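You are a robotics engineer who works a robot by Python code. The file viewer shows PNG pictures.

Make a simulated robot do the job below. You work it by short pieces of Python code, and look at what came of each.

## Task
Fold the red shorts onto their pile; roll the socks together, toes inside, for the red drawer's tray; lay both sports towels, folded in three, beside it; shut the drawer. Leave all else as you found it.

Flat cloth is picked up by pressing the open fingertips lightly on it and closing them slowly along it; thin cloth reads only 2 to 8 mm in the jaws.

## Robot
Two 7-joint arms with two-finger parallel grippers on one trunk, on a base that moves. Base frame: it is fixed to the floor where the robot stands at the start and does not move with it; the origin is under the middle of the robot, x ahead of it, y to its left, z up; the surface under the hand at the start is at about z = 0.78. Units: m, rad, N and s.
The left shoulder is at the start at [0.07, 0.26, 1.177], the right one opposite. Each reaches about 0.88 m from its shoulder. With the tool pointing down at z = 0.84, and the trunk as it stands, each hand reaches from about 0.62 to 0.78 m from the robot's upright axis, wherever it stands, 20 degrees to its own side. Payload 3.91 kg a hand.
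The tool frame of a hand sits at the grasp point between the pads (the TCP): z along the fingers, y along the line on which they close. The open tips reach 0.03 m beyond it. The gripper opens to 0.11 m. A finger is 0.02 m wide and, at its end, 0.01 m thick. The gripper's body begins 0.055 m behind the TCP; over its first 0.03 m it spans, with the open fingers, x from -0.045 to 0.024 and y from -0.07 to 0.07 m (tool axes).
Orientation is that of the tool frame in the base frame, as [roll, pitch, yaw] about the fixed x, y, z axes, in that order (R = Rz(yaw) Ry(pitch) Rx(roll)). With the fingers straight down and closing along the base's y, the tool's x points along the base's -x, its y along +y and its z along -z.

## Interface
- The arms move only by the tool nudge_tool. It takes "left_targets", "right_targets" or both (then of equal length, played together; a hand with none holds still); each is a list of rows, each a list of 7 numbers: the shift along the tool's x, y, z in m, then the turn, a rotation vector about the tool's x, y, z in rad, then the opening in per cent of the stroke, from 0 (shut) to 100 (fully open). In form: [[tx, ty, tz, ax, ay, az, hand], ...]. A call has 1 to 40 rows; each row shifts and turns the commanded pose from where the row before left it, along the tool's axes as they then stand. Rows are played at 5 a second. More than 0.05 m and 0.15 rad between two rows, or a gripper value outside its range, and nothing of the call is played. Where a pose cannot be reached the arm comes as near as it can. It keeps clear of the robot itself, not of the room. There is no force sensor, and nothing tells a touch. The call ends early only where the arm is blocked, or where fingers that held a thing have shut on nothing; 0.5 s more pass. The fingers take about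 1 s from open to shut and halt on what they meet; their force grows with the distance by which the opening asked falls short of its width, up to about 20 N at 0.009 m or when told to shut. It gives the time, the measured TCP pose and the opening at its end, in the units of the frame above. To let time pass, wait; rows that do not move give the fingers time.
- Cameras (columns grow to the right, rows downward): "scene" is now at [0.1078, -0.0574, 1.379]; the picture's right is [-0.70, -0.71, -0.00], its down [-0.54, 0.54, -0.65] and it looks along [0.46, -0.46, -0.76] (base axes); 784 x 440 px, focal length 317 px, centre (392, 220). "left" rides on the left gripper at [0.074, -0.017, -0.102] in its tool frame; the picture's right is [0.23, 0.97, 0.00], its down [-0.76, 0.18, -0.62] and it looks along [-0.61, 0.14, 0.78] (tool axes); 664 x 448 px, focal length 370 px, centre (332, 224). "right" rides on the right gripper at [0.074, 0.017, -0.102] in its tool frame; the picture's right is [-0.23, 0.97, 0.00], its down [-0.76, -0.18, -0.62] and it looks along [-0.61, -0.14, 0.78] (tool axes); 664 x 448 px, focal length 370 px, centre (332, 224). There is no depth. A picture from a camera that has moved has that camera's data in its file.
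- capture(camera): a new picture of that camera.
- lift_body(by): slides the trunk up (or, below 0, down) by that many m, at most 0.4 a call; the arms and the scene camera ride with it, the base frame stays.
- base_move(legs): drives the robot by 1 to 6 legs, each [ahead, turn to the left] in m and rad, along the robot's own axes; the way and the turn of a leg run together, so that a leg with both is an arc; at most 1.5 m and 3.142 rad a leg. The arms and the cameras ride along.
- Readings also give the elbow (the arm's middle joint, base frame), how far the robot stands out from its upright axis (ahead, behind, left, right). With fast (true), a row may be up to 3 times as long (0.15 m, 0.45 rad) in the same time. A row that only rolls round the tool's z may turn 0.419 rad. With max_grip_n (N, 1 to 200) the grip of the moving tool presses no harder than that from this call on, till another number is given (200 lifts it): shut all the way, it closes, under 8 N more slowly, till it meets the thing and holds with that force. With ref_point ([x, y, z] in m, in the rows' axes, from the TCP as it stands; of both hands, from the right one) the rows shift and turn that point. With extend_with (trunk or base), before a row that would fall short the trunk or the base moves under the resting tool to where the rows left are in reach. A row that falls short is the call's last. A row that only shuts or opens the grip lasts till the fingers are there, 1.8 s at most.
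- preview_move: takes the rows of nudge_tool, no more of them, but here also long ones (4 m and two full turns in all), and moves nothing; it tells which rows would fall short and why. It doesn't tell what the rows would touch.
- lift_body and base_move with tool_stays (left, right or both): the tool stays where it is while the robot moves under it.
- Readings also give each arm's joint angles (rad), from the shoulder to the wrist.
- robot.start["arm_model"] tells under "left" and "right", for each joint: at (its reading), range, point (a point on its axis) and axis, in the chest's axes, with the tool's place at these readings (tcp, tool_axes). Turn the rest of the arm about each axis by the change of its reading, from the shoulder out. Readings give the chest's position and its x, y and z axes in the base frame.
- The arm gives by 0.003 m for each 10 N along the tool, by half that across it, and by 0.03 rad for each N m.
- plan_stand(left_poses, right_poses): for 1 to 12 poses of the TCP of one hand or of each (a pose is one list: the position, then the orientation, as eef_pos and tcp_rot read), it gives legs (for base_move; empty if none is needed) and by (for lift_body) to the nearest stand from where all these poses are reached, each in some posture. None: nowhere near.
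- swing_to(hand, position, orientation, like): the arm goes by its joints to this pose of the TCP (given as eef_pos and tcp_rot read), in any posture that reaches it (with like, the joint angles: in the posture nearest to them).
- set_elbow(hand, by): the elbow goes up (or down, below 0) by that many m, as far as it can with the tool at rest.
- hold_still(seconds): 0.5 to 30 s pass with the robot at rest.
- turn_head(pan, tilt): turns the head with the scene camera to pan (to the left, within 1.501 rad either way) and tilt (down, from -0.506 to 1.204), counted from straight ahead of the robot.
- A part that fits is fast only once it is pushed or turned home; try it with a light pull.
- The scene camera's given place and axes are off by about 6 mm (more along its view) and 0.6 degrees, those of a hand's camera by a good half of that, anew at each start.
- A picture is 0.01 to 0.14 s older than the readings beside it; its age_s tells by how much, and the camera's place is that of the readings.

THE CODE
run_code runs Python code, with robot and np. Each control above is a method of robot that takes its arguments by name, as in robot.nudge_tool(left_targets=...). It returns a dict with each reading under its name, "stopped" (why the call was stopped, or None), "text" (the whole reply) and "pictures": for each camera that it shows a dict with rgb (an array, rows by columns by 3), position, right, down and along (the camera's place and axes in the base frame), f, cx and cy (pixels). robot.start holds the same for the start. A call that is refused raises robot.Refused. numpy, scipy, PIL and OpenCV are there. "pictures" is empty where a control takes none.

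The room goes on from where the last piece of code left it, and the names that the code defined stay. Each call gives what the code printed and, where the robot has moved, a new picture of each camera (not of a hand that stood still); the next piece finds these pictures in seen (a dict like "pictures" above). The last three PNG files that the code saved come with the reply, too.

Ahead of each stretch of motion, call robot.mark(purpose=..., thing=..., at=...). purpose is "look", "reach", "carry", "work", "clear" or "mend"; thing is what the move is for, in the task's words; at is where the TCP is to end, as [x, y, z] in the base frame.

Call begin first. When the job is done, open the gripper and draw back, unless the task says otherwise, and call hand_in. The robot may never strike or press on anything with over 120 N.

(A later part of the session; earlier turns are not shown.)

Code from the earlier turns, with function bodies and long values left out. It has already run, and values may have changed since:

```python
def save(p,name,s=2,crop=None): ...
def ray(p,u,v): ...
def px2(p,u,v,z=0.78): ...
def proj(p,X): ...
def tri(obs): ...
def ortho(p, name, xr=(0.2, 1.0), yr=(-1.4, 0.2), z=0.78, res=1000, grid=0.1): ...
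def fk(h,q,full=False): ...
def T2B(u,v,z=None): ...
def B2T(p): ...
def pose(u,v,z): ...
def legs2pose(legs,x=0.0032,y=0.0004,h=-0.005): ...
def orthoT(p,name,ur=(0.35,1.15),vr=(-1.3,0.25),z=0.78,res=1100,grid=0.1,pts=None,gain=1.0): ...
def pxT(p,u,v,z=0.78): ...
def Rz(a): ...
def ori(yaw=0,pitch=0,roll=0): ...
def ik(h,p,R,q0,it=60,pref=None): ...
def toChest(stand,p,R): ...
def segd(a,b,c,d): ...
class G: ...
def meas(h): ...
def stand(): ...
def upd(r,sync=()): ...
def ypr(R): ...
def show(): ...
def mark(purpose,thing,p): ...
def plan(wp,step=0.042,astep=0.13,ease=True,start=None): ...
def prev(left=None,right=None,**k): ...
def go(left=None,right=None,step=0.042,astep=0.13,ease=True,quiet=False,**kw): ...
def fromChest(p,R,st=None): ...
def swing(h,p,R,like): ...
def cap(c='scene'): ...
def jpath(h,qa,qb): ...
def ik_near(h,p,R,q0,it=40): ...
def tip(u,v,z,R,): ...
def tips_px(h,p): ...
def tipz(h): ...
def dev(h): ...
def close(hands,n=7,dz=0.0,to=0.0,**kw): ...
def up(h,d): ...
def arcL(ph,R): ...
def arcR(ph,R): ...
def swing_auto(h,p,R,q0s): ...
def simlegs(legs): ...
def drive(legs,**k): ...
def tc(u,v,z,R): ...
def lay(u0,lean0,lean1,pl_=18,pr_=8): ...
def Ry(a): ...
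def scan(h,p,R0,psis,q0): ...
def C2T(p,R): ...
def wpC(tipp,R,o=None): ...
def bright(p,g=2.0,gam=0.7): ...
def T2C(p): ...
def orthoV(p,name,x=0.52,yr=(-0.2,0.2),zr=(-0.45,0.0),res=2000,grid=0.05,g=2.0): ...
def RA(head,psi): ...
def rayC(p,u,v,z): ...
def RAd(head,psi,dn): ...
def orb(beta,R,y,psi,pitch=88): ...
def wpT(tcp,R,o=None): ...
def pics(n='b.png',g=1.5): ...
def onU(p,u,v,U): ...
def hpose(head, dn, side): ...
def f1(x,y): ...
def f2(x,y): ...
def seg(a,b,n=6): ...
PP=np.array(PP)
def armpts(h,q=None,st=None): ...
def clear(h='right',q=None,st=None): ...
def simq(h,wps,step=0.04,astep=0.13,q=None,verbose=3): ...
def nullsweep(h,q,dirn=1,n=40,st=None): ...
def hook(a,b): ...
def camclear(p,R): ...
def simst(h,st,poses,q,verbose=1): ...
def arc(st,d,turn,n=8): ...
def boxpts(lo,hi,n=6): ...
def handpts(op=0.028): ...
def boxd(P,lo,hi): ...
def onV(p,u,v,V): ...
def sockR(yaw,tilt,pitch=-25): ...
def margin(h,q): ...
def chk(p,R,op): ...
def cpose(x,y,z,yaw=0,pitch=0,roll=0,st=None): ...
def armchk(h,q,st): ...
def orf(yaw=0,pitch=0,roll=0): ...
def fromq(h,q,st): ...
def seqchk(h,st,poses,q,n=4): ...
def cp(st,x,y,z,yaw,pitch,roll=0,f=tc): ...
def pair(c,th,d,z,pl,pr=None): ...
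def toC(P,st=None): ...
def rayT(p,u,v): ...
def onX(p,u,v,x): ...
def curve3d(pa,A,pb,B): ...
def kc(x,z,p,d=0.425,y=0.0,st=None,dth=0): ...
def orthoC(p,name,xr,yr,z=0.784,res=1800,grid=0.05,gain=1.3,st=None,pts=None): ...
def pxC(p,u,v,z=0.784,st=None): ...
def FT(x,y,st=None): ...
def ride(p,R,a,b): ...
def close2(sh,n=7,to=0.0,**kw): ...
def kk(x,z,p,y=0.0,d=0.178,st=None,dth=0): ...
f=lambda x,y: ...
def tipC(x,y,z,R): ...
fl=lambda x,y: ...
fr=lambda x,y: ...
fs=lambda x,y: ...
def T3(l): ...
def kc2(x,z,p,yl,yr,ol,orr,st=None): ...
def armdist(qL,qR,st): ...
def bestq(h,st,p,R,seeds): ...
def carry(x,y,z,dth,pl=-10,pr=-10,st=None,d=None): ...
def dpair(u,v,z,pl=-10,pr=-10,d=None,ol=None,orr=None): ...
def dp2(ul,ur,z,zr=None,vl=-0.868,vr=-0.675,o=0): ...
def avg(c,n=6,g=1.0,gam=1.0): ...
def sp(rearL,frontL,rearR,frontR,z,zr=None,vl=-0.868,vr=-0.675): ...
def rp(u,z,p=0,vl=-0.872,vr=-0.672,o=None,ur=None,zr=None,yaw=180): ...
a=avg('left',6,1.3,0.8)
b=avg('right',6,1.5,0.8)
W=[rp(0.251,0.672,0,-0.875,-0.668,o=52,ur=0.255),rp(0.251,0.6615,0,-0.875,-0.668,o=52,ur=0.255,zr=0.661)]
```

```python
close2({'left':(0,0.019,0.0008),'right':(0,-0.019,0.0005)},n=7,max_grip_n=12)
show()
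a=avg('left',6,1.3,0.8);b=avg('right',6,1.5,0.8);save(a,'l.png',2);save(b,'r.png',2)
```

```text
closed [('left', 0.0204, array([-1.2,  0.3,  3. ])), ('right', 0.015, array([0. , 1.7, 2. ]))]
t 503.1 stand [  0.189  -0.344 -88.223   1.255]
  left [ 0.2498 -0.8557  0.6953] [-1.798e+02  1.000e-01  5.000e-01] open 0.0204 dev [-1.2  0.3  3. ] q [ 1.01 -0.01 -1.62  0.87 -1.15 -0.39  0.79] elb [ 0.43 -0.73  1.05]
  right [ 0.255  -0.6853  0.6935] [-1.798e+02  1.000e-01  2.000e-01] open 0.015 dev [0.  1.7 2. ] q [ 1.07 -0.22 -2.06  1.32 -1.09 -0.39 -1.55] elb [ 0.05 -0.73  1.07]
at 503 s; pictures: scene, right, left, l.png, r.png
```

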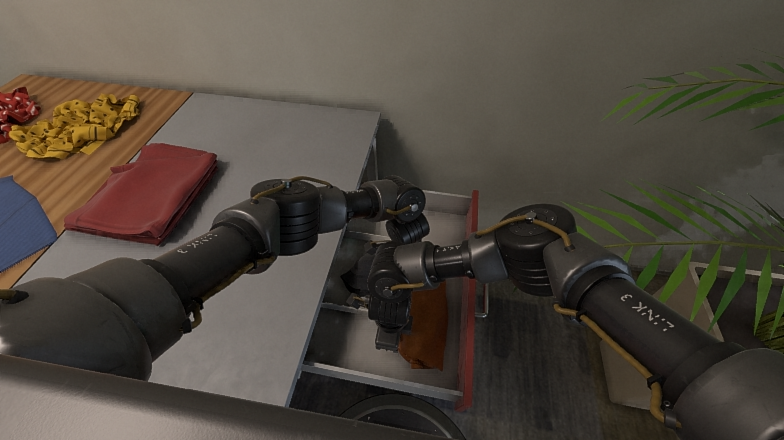

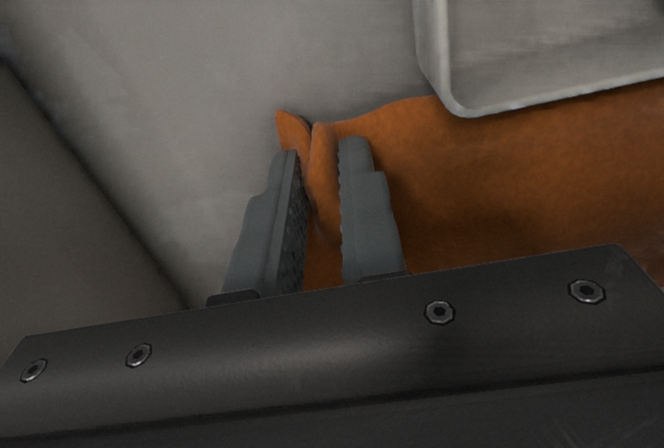

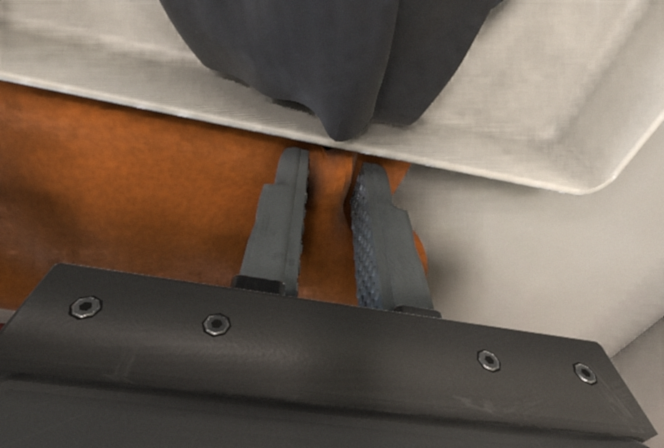

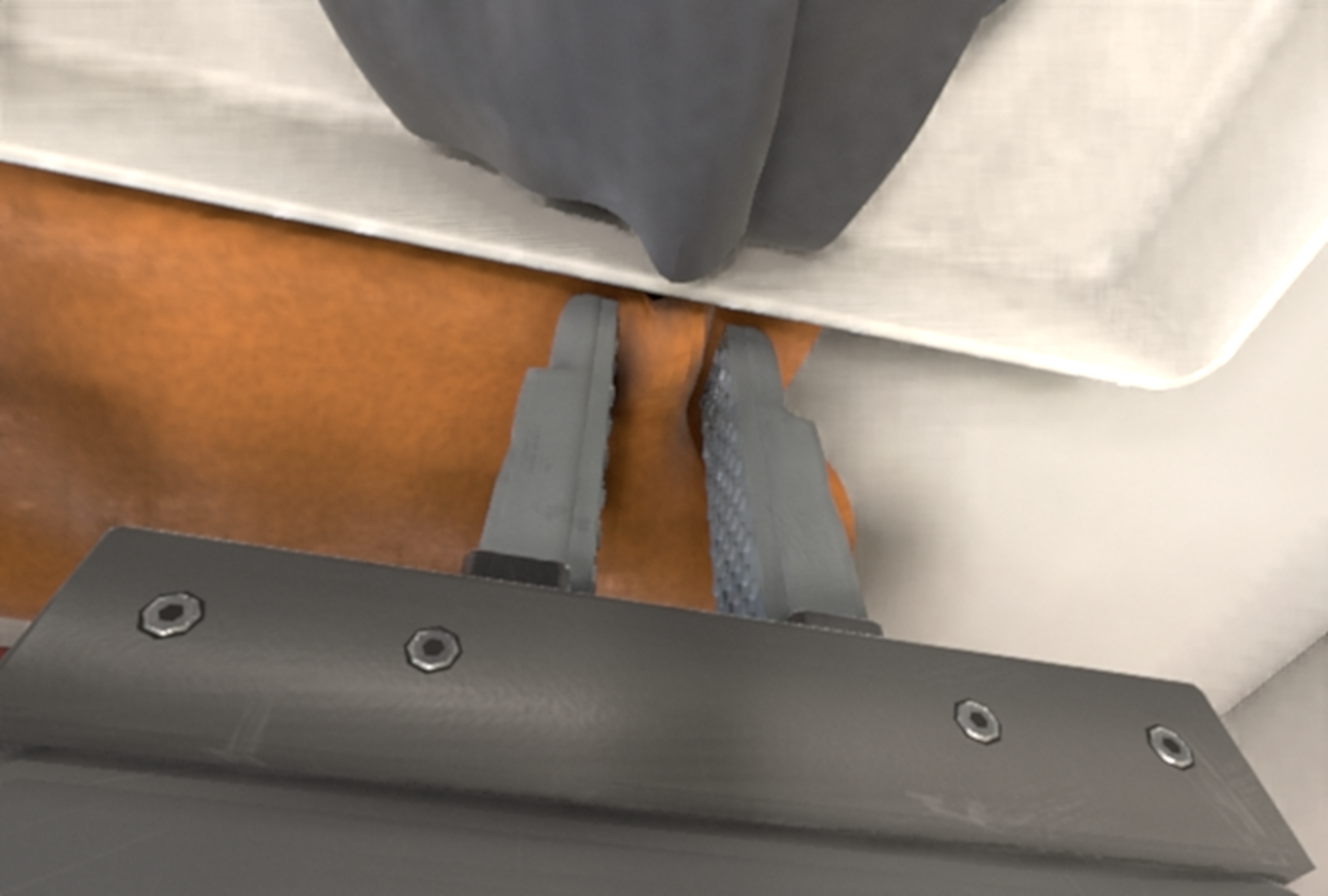

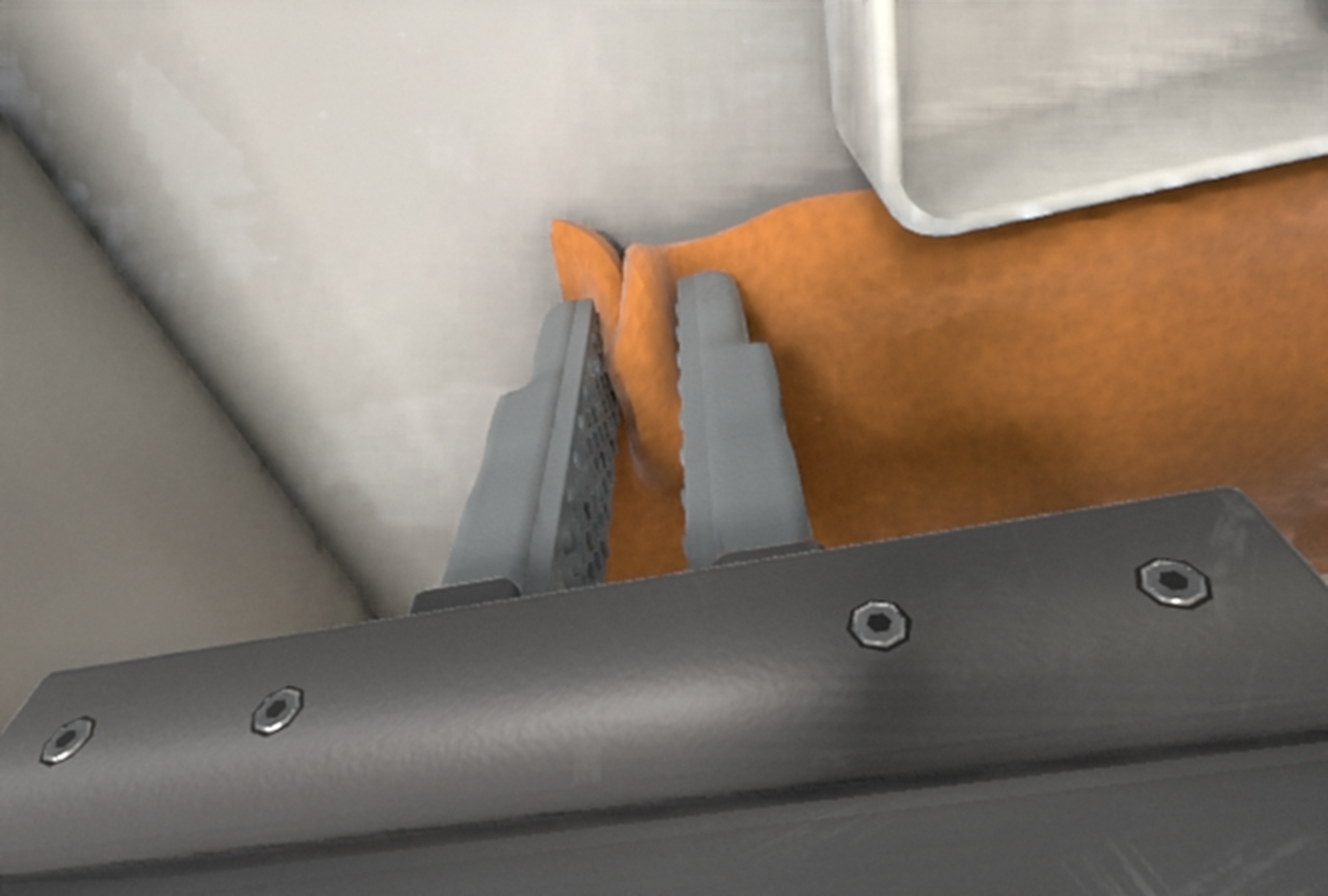

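```python
vl,vr=-0.856,-0.686
W=[rp(0.243,0.70,0,vl,vr,ur=0.245),rp(0.215,0.765,0,vl,vr),rp(0.185,0.822,0,vl,vr)]
mark('mend','orange towel',W[-1][0][0])
go(left=[w[0] for w in W],right=[w[1] for w in W],step=0.025)
print(clear('right'),clear('left'))
a=avg('left',6,1.3,0.8);b=avg('right',6,1.5,0.8);save(a,'l.png',2);save(b,'r.png',2)
ps=avg('scene',10,1.6,0.8);save(ps,'s.png',6,crop=(330,250,500,420))
```

```text
t 505.7 stand [  0.189  -0.344 -88.223   1.256]
  left [ 0.1853 -0.8545  0.8511] [179.9   0.2   0.2] open 0.015 dev [ 0.3  1.5 -0.9] q [ 1.38 -0.09 -1.78  1.22 -1.32 -0.11  1.29] elb [ 0.4  -0.78  1.18]
  right [ 0.1847 -0.6849  0.8526] [-1.798e+02  1.000e-01  2.000e-01] open 0.0132 dev [-0.3  1.1  0.6] q [ 1.47 -0.07 -2.01  1.98 -1.22 -0.26 -1.09] elb [-0.   -0.79  1.2 ]
(np.float64(0.124), array([ 0.18, -0.68,  0.87])) (np.float64(0.104), array([ 0.18, -0.85,  0.86]))
at 506 s; pictures: scene, right, left, l.png, r.png, s.png
```

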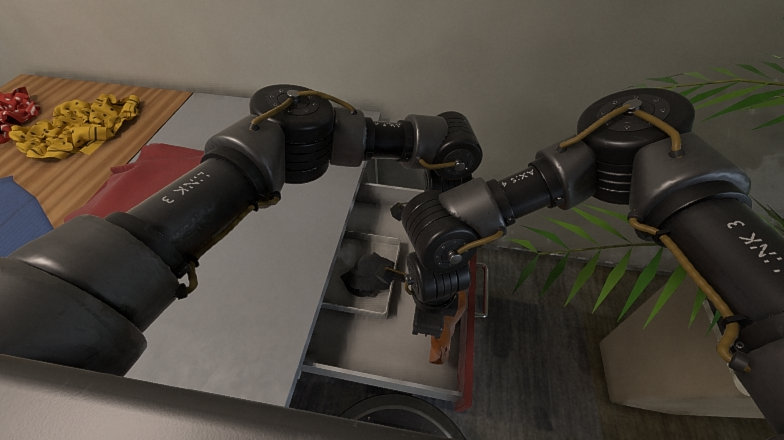

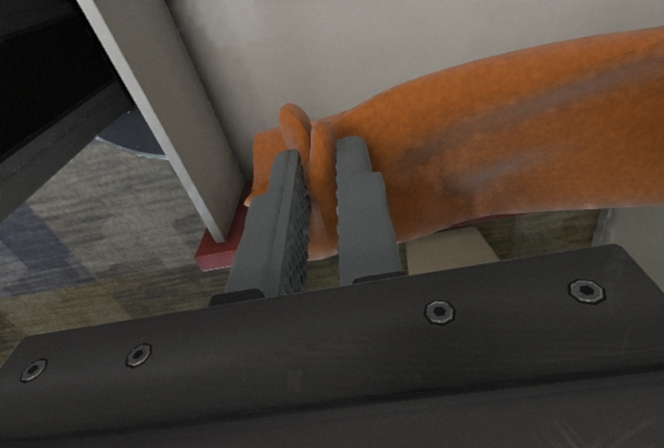

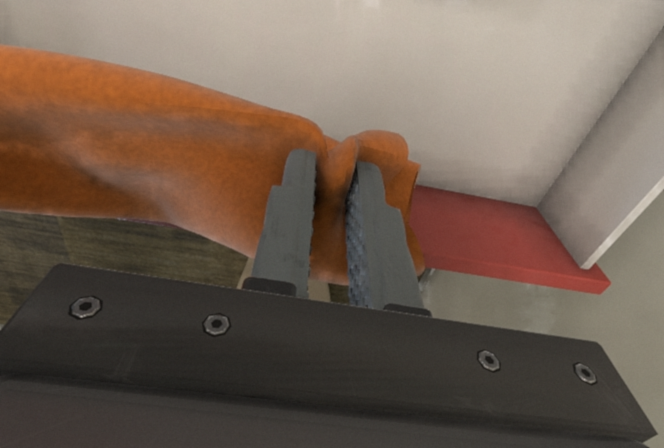

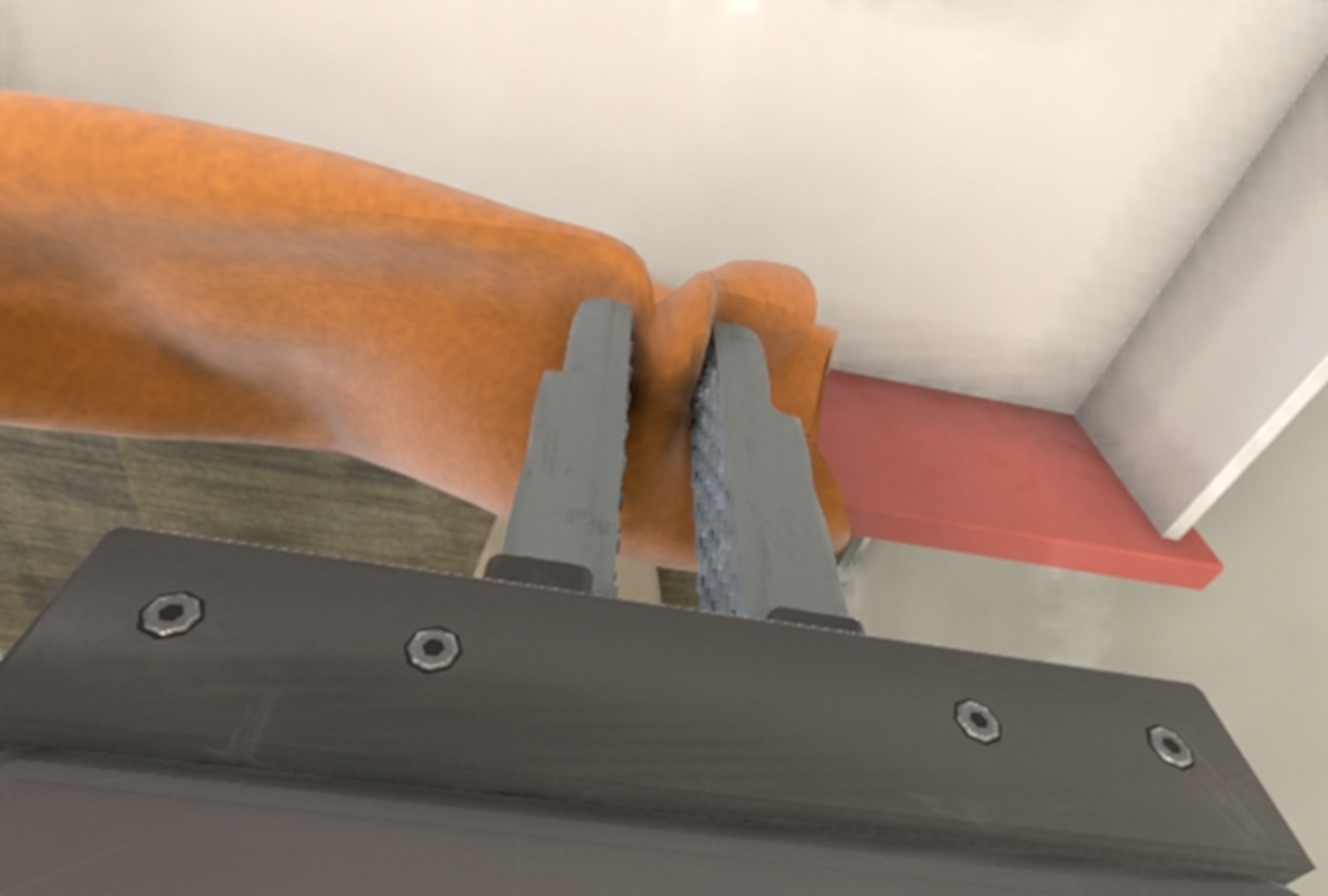

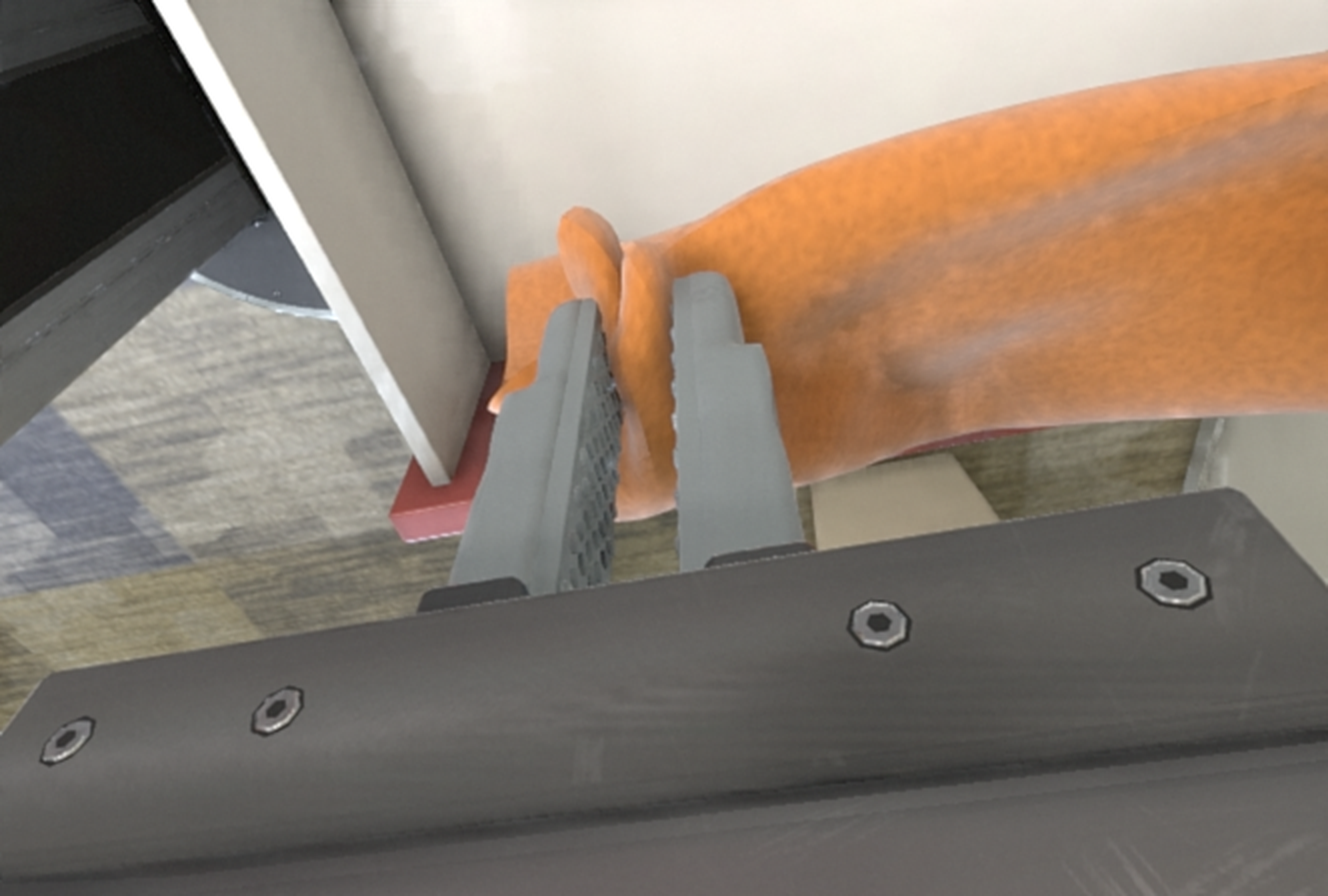

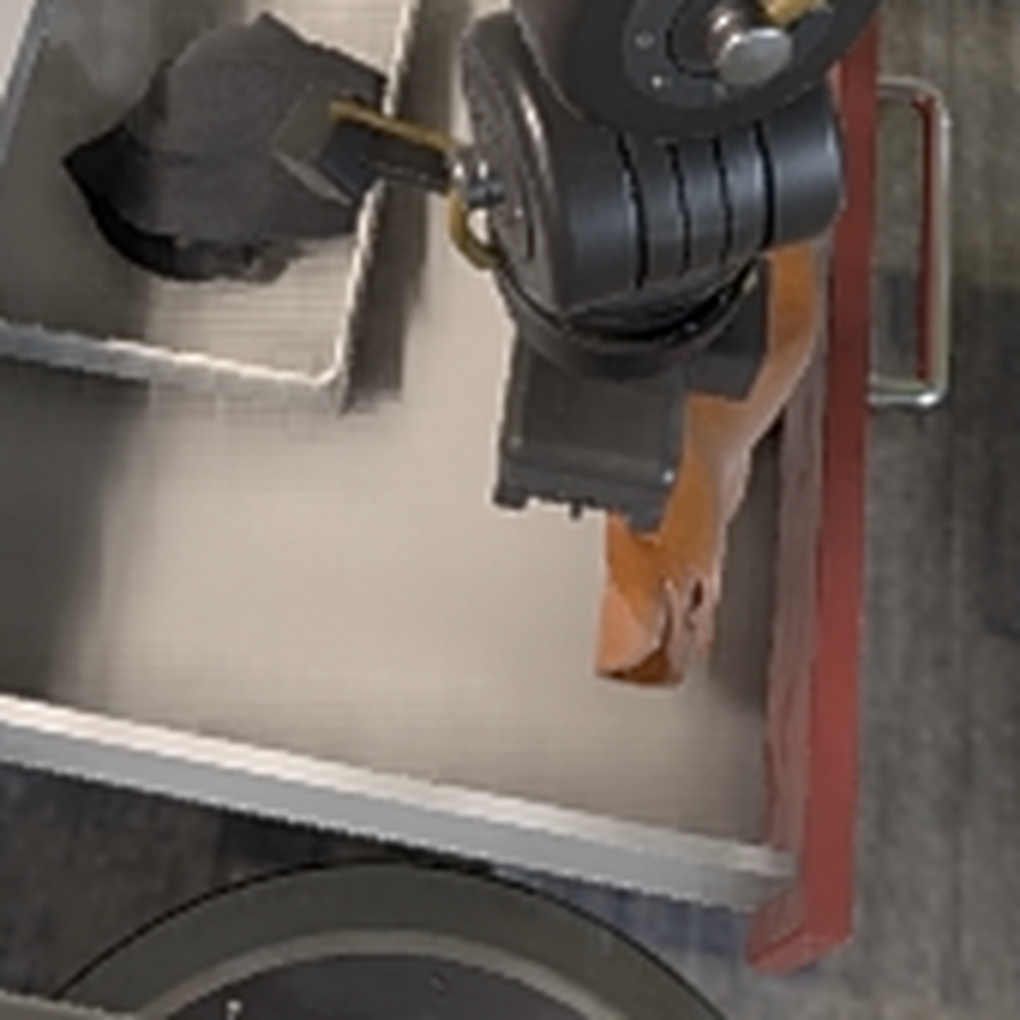

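```python
ps=avg('scene',16,1.6,0.8);save(ps,'s.png',20,crop=(415,320,465,372))
b=avg('right',10,1.5,0.8);save(b,'r.png',8,crop=(225,90,345,230))
a=avg('left',10,1.3,0.8);save(a,'l.png',8,crop=(320,115,450,290))
X,e=tri([(b,510/2,268/2),(ps,330+598/6,250+670/6)]);print(B2T(X),e)
for s in ((700,585),(680,685),(710,650)):
    X,e=tri([(b,490/2,410/2),(ps,330+s[0]/6,250+s[1]/6)]);print(B2T(X),e)
for z in (0.657,0.68,0.70,0.72): print(z,pxT(a,835/2,330/2,z).round(3),pxT(b,255,134,z).round(3))
```

```text
[ 0.15764119 -0.62895379  0.71948226] [array([7.1, 6.9]), array([-2.8,  1.3])]
[ 0.14064537 -0.63771951  0.79357785] [array([23.2, 19.6]), array([-7.3,  4.3])]
[ 0.13198547 -0.61955594  0.7632895 ] [array([6.9, 5.3]), array([-2.3,  1.5])]
[ 0.12977022 -0.62606796  0.7705727 ] [array([16. , 13.1]), array([-5.5,  3.3])]
0.657 [ 0.112 -0.953  0.657] [ 0.138 -0.606  0.657]
0.68 [ 0.123 -0.944  0.68 ] [ 0.148 -0.613  0.68 ]
0.7 [ 0.133 -0.936  0.7  ] [ 0.156 -0.62   0.7  ]
0.72 [ 0.143 -0.929  0.72 ] [ 0.164 -0.626  0.72 ]
at 506 s; pictures: s.png, r.png, l.png
```

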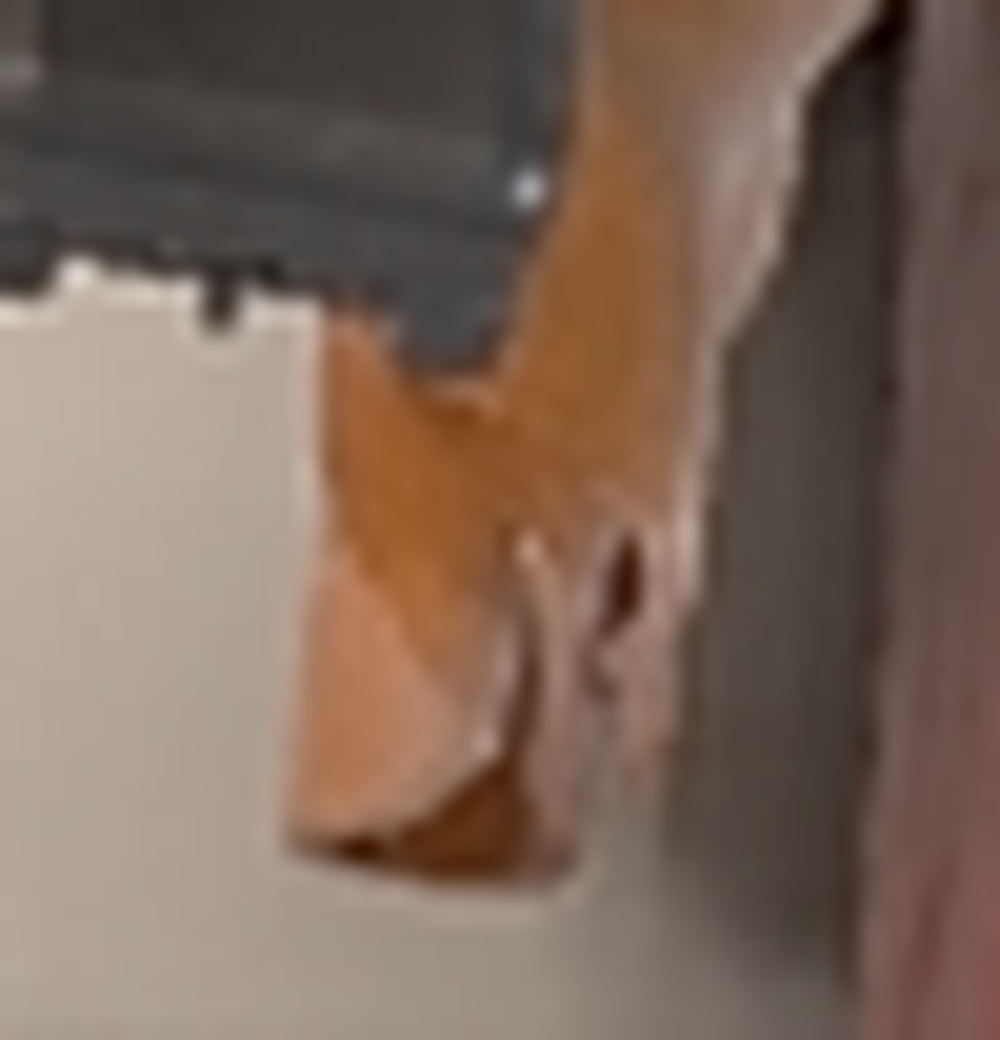

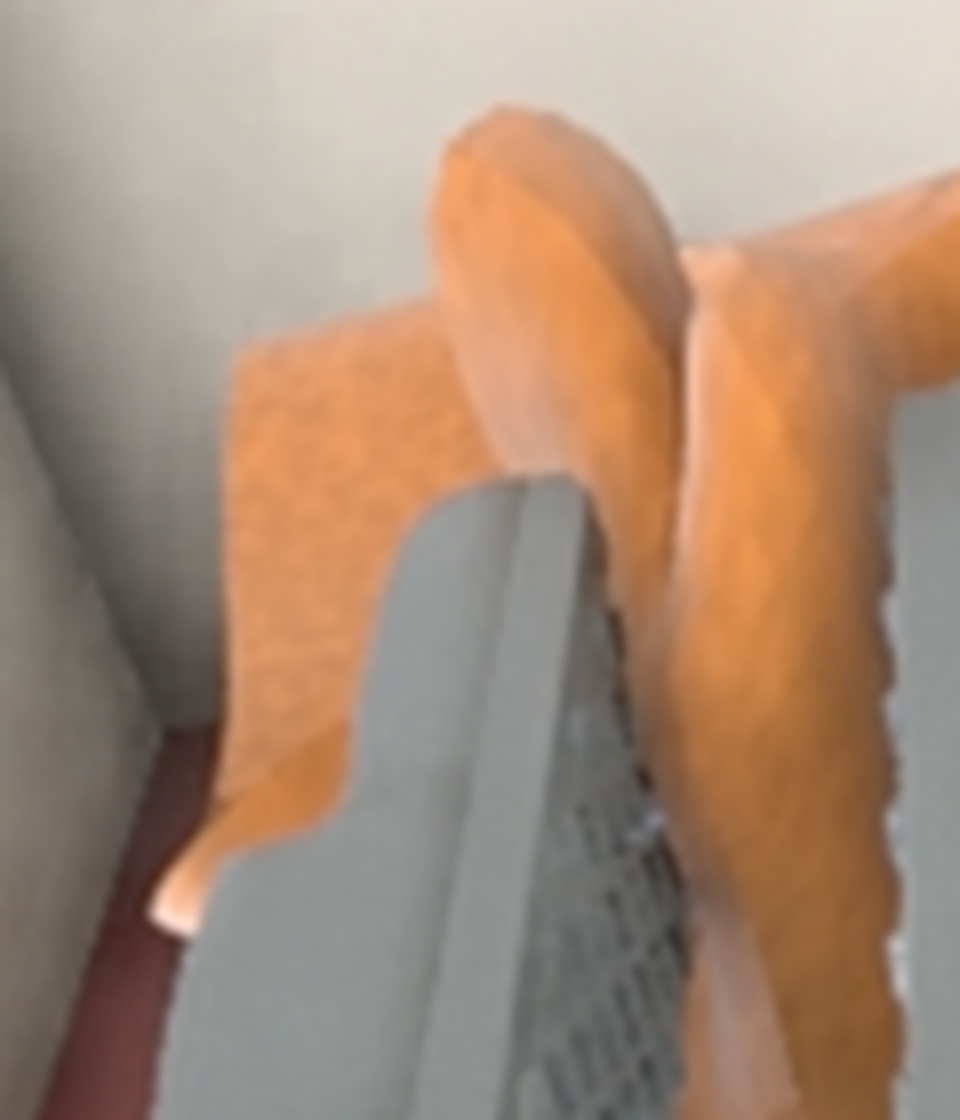

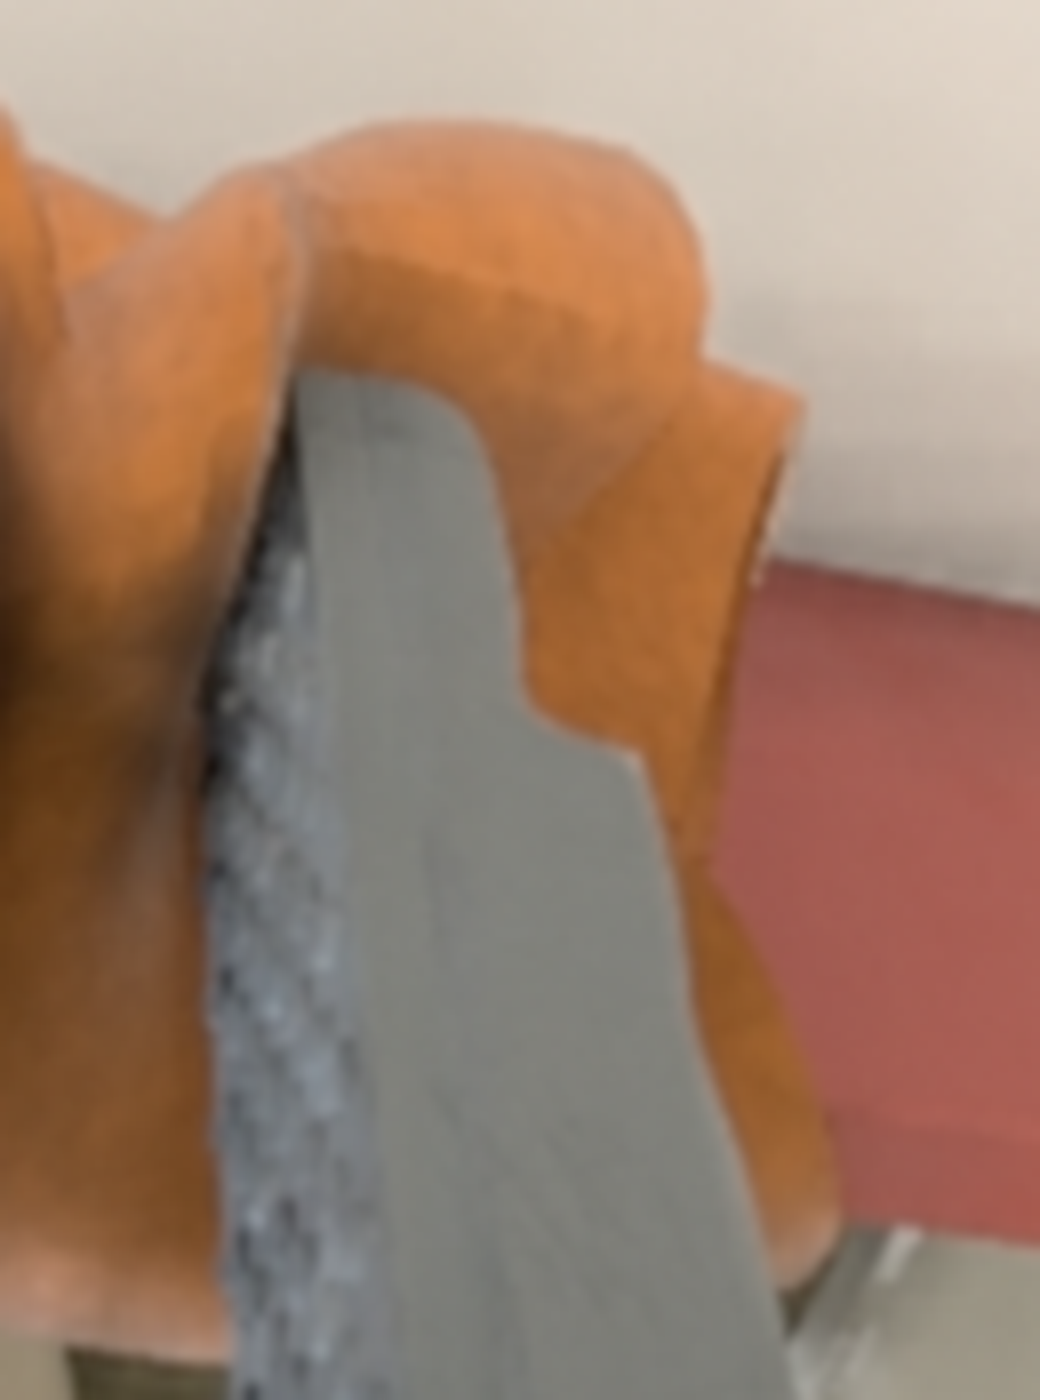

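```python
for p in (40,55,70):
    W=[rp(0.175,0.80,p,vl,vr)]
    print('pitch',p);prev(left=[w[0] for w in W],right=[w[1] for w in W])
    qs=[]
    for i,h in enumerate(('left','right')):
        q=simq(h,[w[i] for w in W],verbose=100);print(q.round(2),armchk(h,q,stand()));qs.append(q)
    print(armdist(*qs,stand()))
```

```text
pitch 40
7 rows: right hand would fall short: row 5, 6, 7 (row 5: joint 2, 5 at its end (1 is at the shoulder); short by 0.003 m and 0.07 rad; no clear posture reaches the last pose from here; it does with the tool turned by [-0.052, -0.262, 0.0] rad about the base axes; with extend_with the robot looks for a place from which the rows are in reach)
0 0.0 [ 1.37 -0.05 -1.77  1.24 -1.27 -0.11  1.26] 0.104 elb [ 0.41 -0.77  1.18] wr [ 0.2  -0.86  1.04]
[ 1.12  0.33 -1.61  1.43 -0.74  0.01  0.91] {'palm': 0.102, 'drawer': 0.049, 'table': 0.096}
0 0.0 [ 1.47 -0.11 -2.02  1.92 -1.24 -0.22 -1.09] 0.126 elb [ 0.01 -0.79  1.21] wr [ 0.2  -0.69  1.04]
[ 1.4  -0.35 -2.37  1.32 -1.42  0.3  -1.21] {'palm': 0.064, 'drawer': 0.025, 'table': 0.156}
0.11084954866925731
pitch 55
9 rows: right hand would fall short: row 5, 6, 7, 8, 9 (row 5: joint 2, 5 at its end (1 is at the shoulder); short by 0.004 m and 0.087 rad; no clear posture reaches the last pose from here; it does with the tool turned by [-0.105, -0.506, 0.0] rad about the base axes; with extend_with the robot looks for a place from which the rows are in reach)
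0 0.0 [ 1.37 -0.05 -1.77  1.24 -1.27 -0.11  1.26] 0.104 elb [ 0.41 -0.78  1.18] wr [ 0.2  -0.86  1.04]
[ 1.    0.4  -1.55  1.37 -0.56  0.22  0.76] {'palm': 0.102, 'drawer': 0.043, 'table': 0.058}
0 0.0 [ 1.47 -0.11 -2.02  1.92 -1.25 -0.21 -1.09] 0.126 elb [ 0.01 -0.79  1.21] wr [ 0.2  -0.69  1.04]
[ 1.26 -0.35 -2.52  0.97 -1.42  0.49 -1.4 ] {'palm': 0.062, 'drawer': -0.02, 'table': 0.178}
0.09065395609446966
pitch 70
11 rows: right hand would fall short: row 5, 6, 7, 8, 9, 10, 11 (row 5: joint 2, 5 at its end (1 is at the shoulder); short by 0.004 m and 0.087 rad; no clear posture reaches the last pose from here; with extend_with the robot looks for a place from which the rows are in reach)
0 0.0 [ 1.37 -0.05 -1.77  1.24 -1.27 -0.11  1.26] 0.104 elb [ 0.41 -0.78  1.18] wr [ 0.2  -0.86  1.04]
[ 0.88  0.41 -1.5   1.24 -0.41  0.5   0.65] {'palm': 0.102, 'drawer': 0.005, 'table': 0.044}
0 0.0 [ 1.47 -0.11 -2.02  1.92 -1.25 -0.21 -1.09] 0.126 elb [ 0.01 -0.79  1.21] wr [ 0.2  -0.69  1.04]
[ 1.65 -0.35 -2.52  0.92 -0.78  1.44 -1.19] {'palm': 0.172, 'drawer': 0.151, 'table': 0.19}
0.15587885273996144
at 506 s; pictures: scene
```

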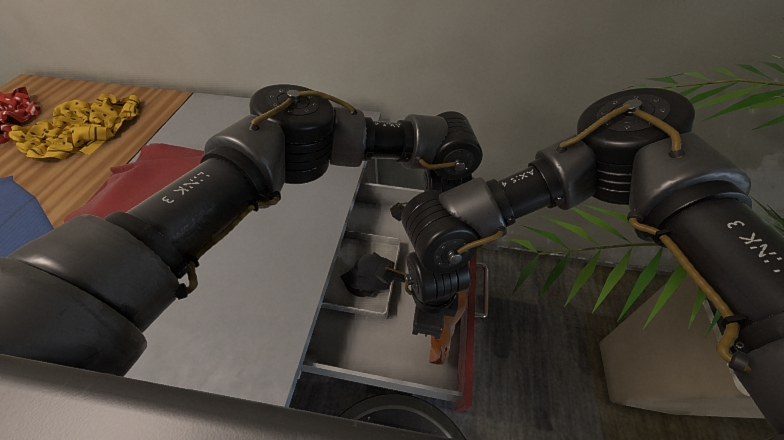

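```python
W=[rp(0.165,0.872,8,vl,vr),rp(0.105,0.882,20,vl,vr),rp(0.10,0.835,20,vl,vr,zr=0.82),rp(0.15,0.79,14,vl,vr,zr=0.785),rp(0.19,0.75,8,vl,vr),rp(0.225,0.705,3,vl,vr),rp(0.252,0.668,0,vl,vr)]
prev(left=[w[0] for w in W],right=[w[1] for w in W])
for k in (1,2,3,4):
  for i,h in enumerate(('left','right')):
    q=simq(h,[w[i] for w in W[:k]],verbose=1000);print(k,h,q.round(2),armchk(h,q,stand()))
near=PP[(PP[:,0]>-0.06)&(PP[:,2]<1.0)];print(near.round(3))
ps=avg('scene',10,1.6,0.8);save(ps,'s.png',5,crop=(440,200,660,350))
```

```text
11 rows: every row is in reach
0 0.0 [ 1.41 -0.06 -1.73  1.28 -1.31 -0.09  1.3 ] 0.094 elb [ 0.41 -0.78  1.19] wr [ 0.19 -0.86  1.07]
1 left [ 1.43 -0.02 -1.68  1.34 -1.3  -0.08  1.32] {'palm': 0.086, 'drawer': 0.126, 'table': 0.234}
0 0.0 [ 1.53 -0.09 -1.98  2.   -1.28 -0.17 -1.04] 0.116 elb [ 0.01 -0.79  1.23] wr [ 0.19 -0.69  1.07]
1 right [ 1.59 -0.12 -1.95  2.02 -1.33 -0.07 -0.99] {'palm': 0.106, 'drawer': 0.126, 'table': 0.234}
0 0.0 [ 1.41 -0.06 -1.74  1.27 -1.32 -0.09  1.3 ] 0.098 elb [ 0.41 -0.78  1.19] wr [ 0.19 -0.86  1.07]
2 left [ 1.38 -0.02 -1.61  1.34 -1.15 -0.08  1.28] {'palm': 0.034, 'drawer': 0.134, 'table': 0.249}
0 0.0 [ 1.52 -0.09 -1.98  1.99 -1.27 -0.18 -1.04] 0.12 elb [ 0.01 -0.79  1.23] wr [ 0.19 -0.69  1.07]
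2 right [ 1.63 -0.14 -2.02  2.06 -1.42  0.05 -0.95] {'palm': 0.055, 'drawer': 0.134, 'table': 0.249}
0 0.0 [ 1.41 -0.06 -1.75  1.26 -1.32 -0.09  1.3 ] 0.1 elb [ 0.41 -0.78  1.19] wr [ 0.19 -0.86  1.06]
3 left [ 1.31 -0.04 -1.66  1.24 -1.08 -0.1   1.2 ] {'palm': 0.026, 'drawer': 0.087, 'table': 0.222}
0 0.0 [ 1.52 -0.09 -1.98  1.99 -1.26 -0.18 -1.05] 0.121 elb [ 0.01 -0.79  1.23] wr [ 0.19 -0.69  1.06]
3 right [ 1.5  -0.15 -2.13  1.94 -1.38 -0.08 -1.02] {'palm': 0.061, 'drawer': 0.072, 'table': 0.213}
0 0.0 [ 1.41 -0.06 -1.74  1.27 -1.32 -0.09  1.3 ] 0.099 elb [ 0.41 -0.78  1.19] wr [ 0.19 -0.86  1.07]
4 left [ 1.27 -0.01 -1.74  1.22 -1.09 -0.13  1.16] {'palm': 0.08, 'drawer': 0.043, 'table': 0.17}
0 0.0 [ 1.52 -0.09 -1.98  1.99 -1.27 -0.18 -1.04] 0.12 elb [ 0.01 -0.79  1.23] wr [ 0.19 -0.69  1.07]
4 right [ 1.42 -0.19 -2.13  1.8  -1.31 -0.15 -1.1 ] {'palm': 0.108, 'drawer': 0.038, 'table': 0.167}
[[ 0.016 -0.759  0.873]
 [-0.022 -0.745  0.895]
 [-0.057 -0.725  0.917]
 [-0.023 -0.831  0.907]
 [ 0.027 -0.898  0.851]
 [-0.018 -0.929  0.874]
 [ 0.016 -0.759  0.873]
 [ 0.006 -0.776  0.881]
 [-0.004 -0.793  0.888]
 [-0.014 -0.811  0.896]
 [-0.024 -0.828  0.903]
 [-0.034 -0.845  0.911]
 [-0.034 -0.845  0.911]
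 [-0.024 -0.862  0.903]
 [-0.014 -0.879  0.896]
 [-0.004 -0.897  0.888]
 [ 0.006 -0.914  0.881]
 [ 0.016 -0.931  0.873]
 [-0.022 -0.745  0.895]
 [-0.032 -0.765  0.901]
 [-0.042 -0.785  0.906]
 [-0.052 -0.805  0.912]
 [-0.052 -0.885  0.912]
 [-0.042 -0.905  0.906]
 [-0.032 -0.925  0.901]
 [-0.022 -0.945  0.895]
 [-0.057 -0.725  0.917]
 [-0.057 -0.965  0.917]]
at 506 s; pictures: scene, s.png
```

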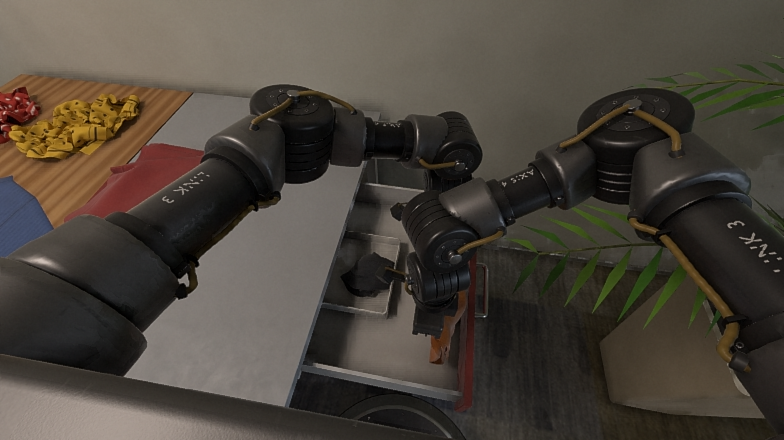

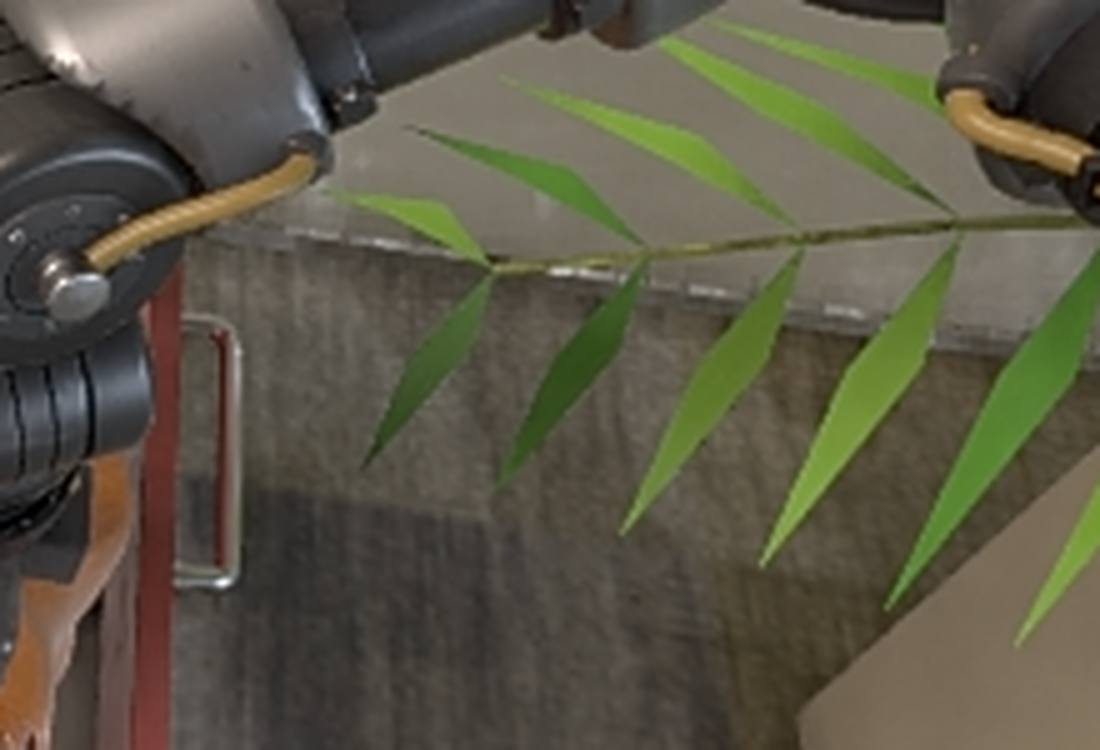

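```python
W=[rp(0.17,0.868,8,vl,vr,zr=0.862),rp(0.122,0.88,20,vl,vr,zr=0.868)]
mark('mend','orange towel',W[-1][0][0])
go(left=[w[0] for w in W],right=[w[1] for w in W],step=0.025)
print(clear('right'),clear('left'))
a=avg('left',6,1.3,0.8);b=avg('right',6,1.5,0.8);save(a,'l.png',2);save(b,'r.png',2)
ps=avg('scene',10,1.6,0.8);save(ps,'s.png',8,crop=(410,270,540,410))
```

```text
t 508.0 stand [  0.189  -0.344 -88.223   1.256]
  left [ 0.1322 -0.8557  0.9083] [-1.80e+02  2.01e+01 -1.00e-01] open 0.0144 dev [-0.   0.3  0.1] q [ 1.39  0.03 -1.63  1.4  -1.14 -0.08  1.29] elb [ 0.44 -0.78  1.19]
  right [ 0.1317 -0.685   0.8969] [-1.80e+02  1.99e+01 -1.00e-01] open 0.0129 dev [-0.6  1.   0.7] q [ 1.67 -0.22 -2.12  2.   -1.29  0.07 -0.94] elb [ 0.05 -0.78  1.28]
(np.float64(0.069), array([ 0.12, -0.68,  0.87])) (np.float64(0.048), array([ 0.12, -0.85,  0.88]))
at 508 s; pictures: scene, right, left, l.png, r.png, s.png
```

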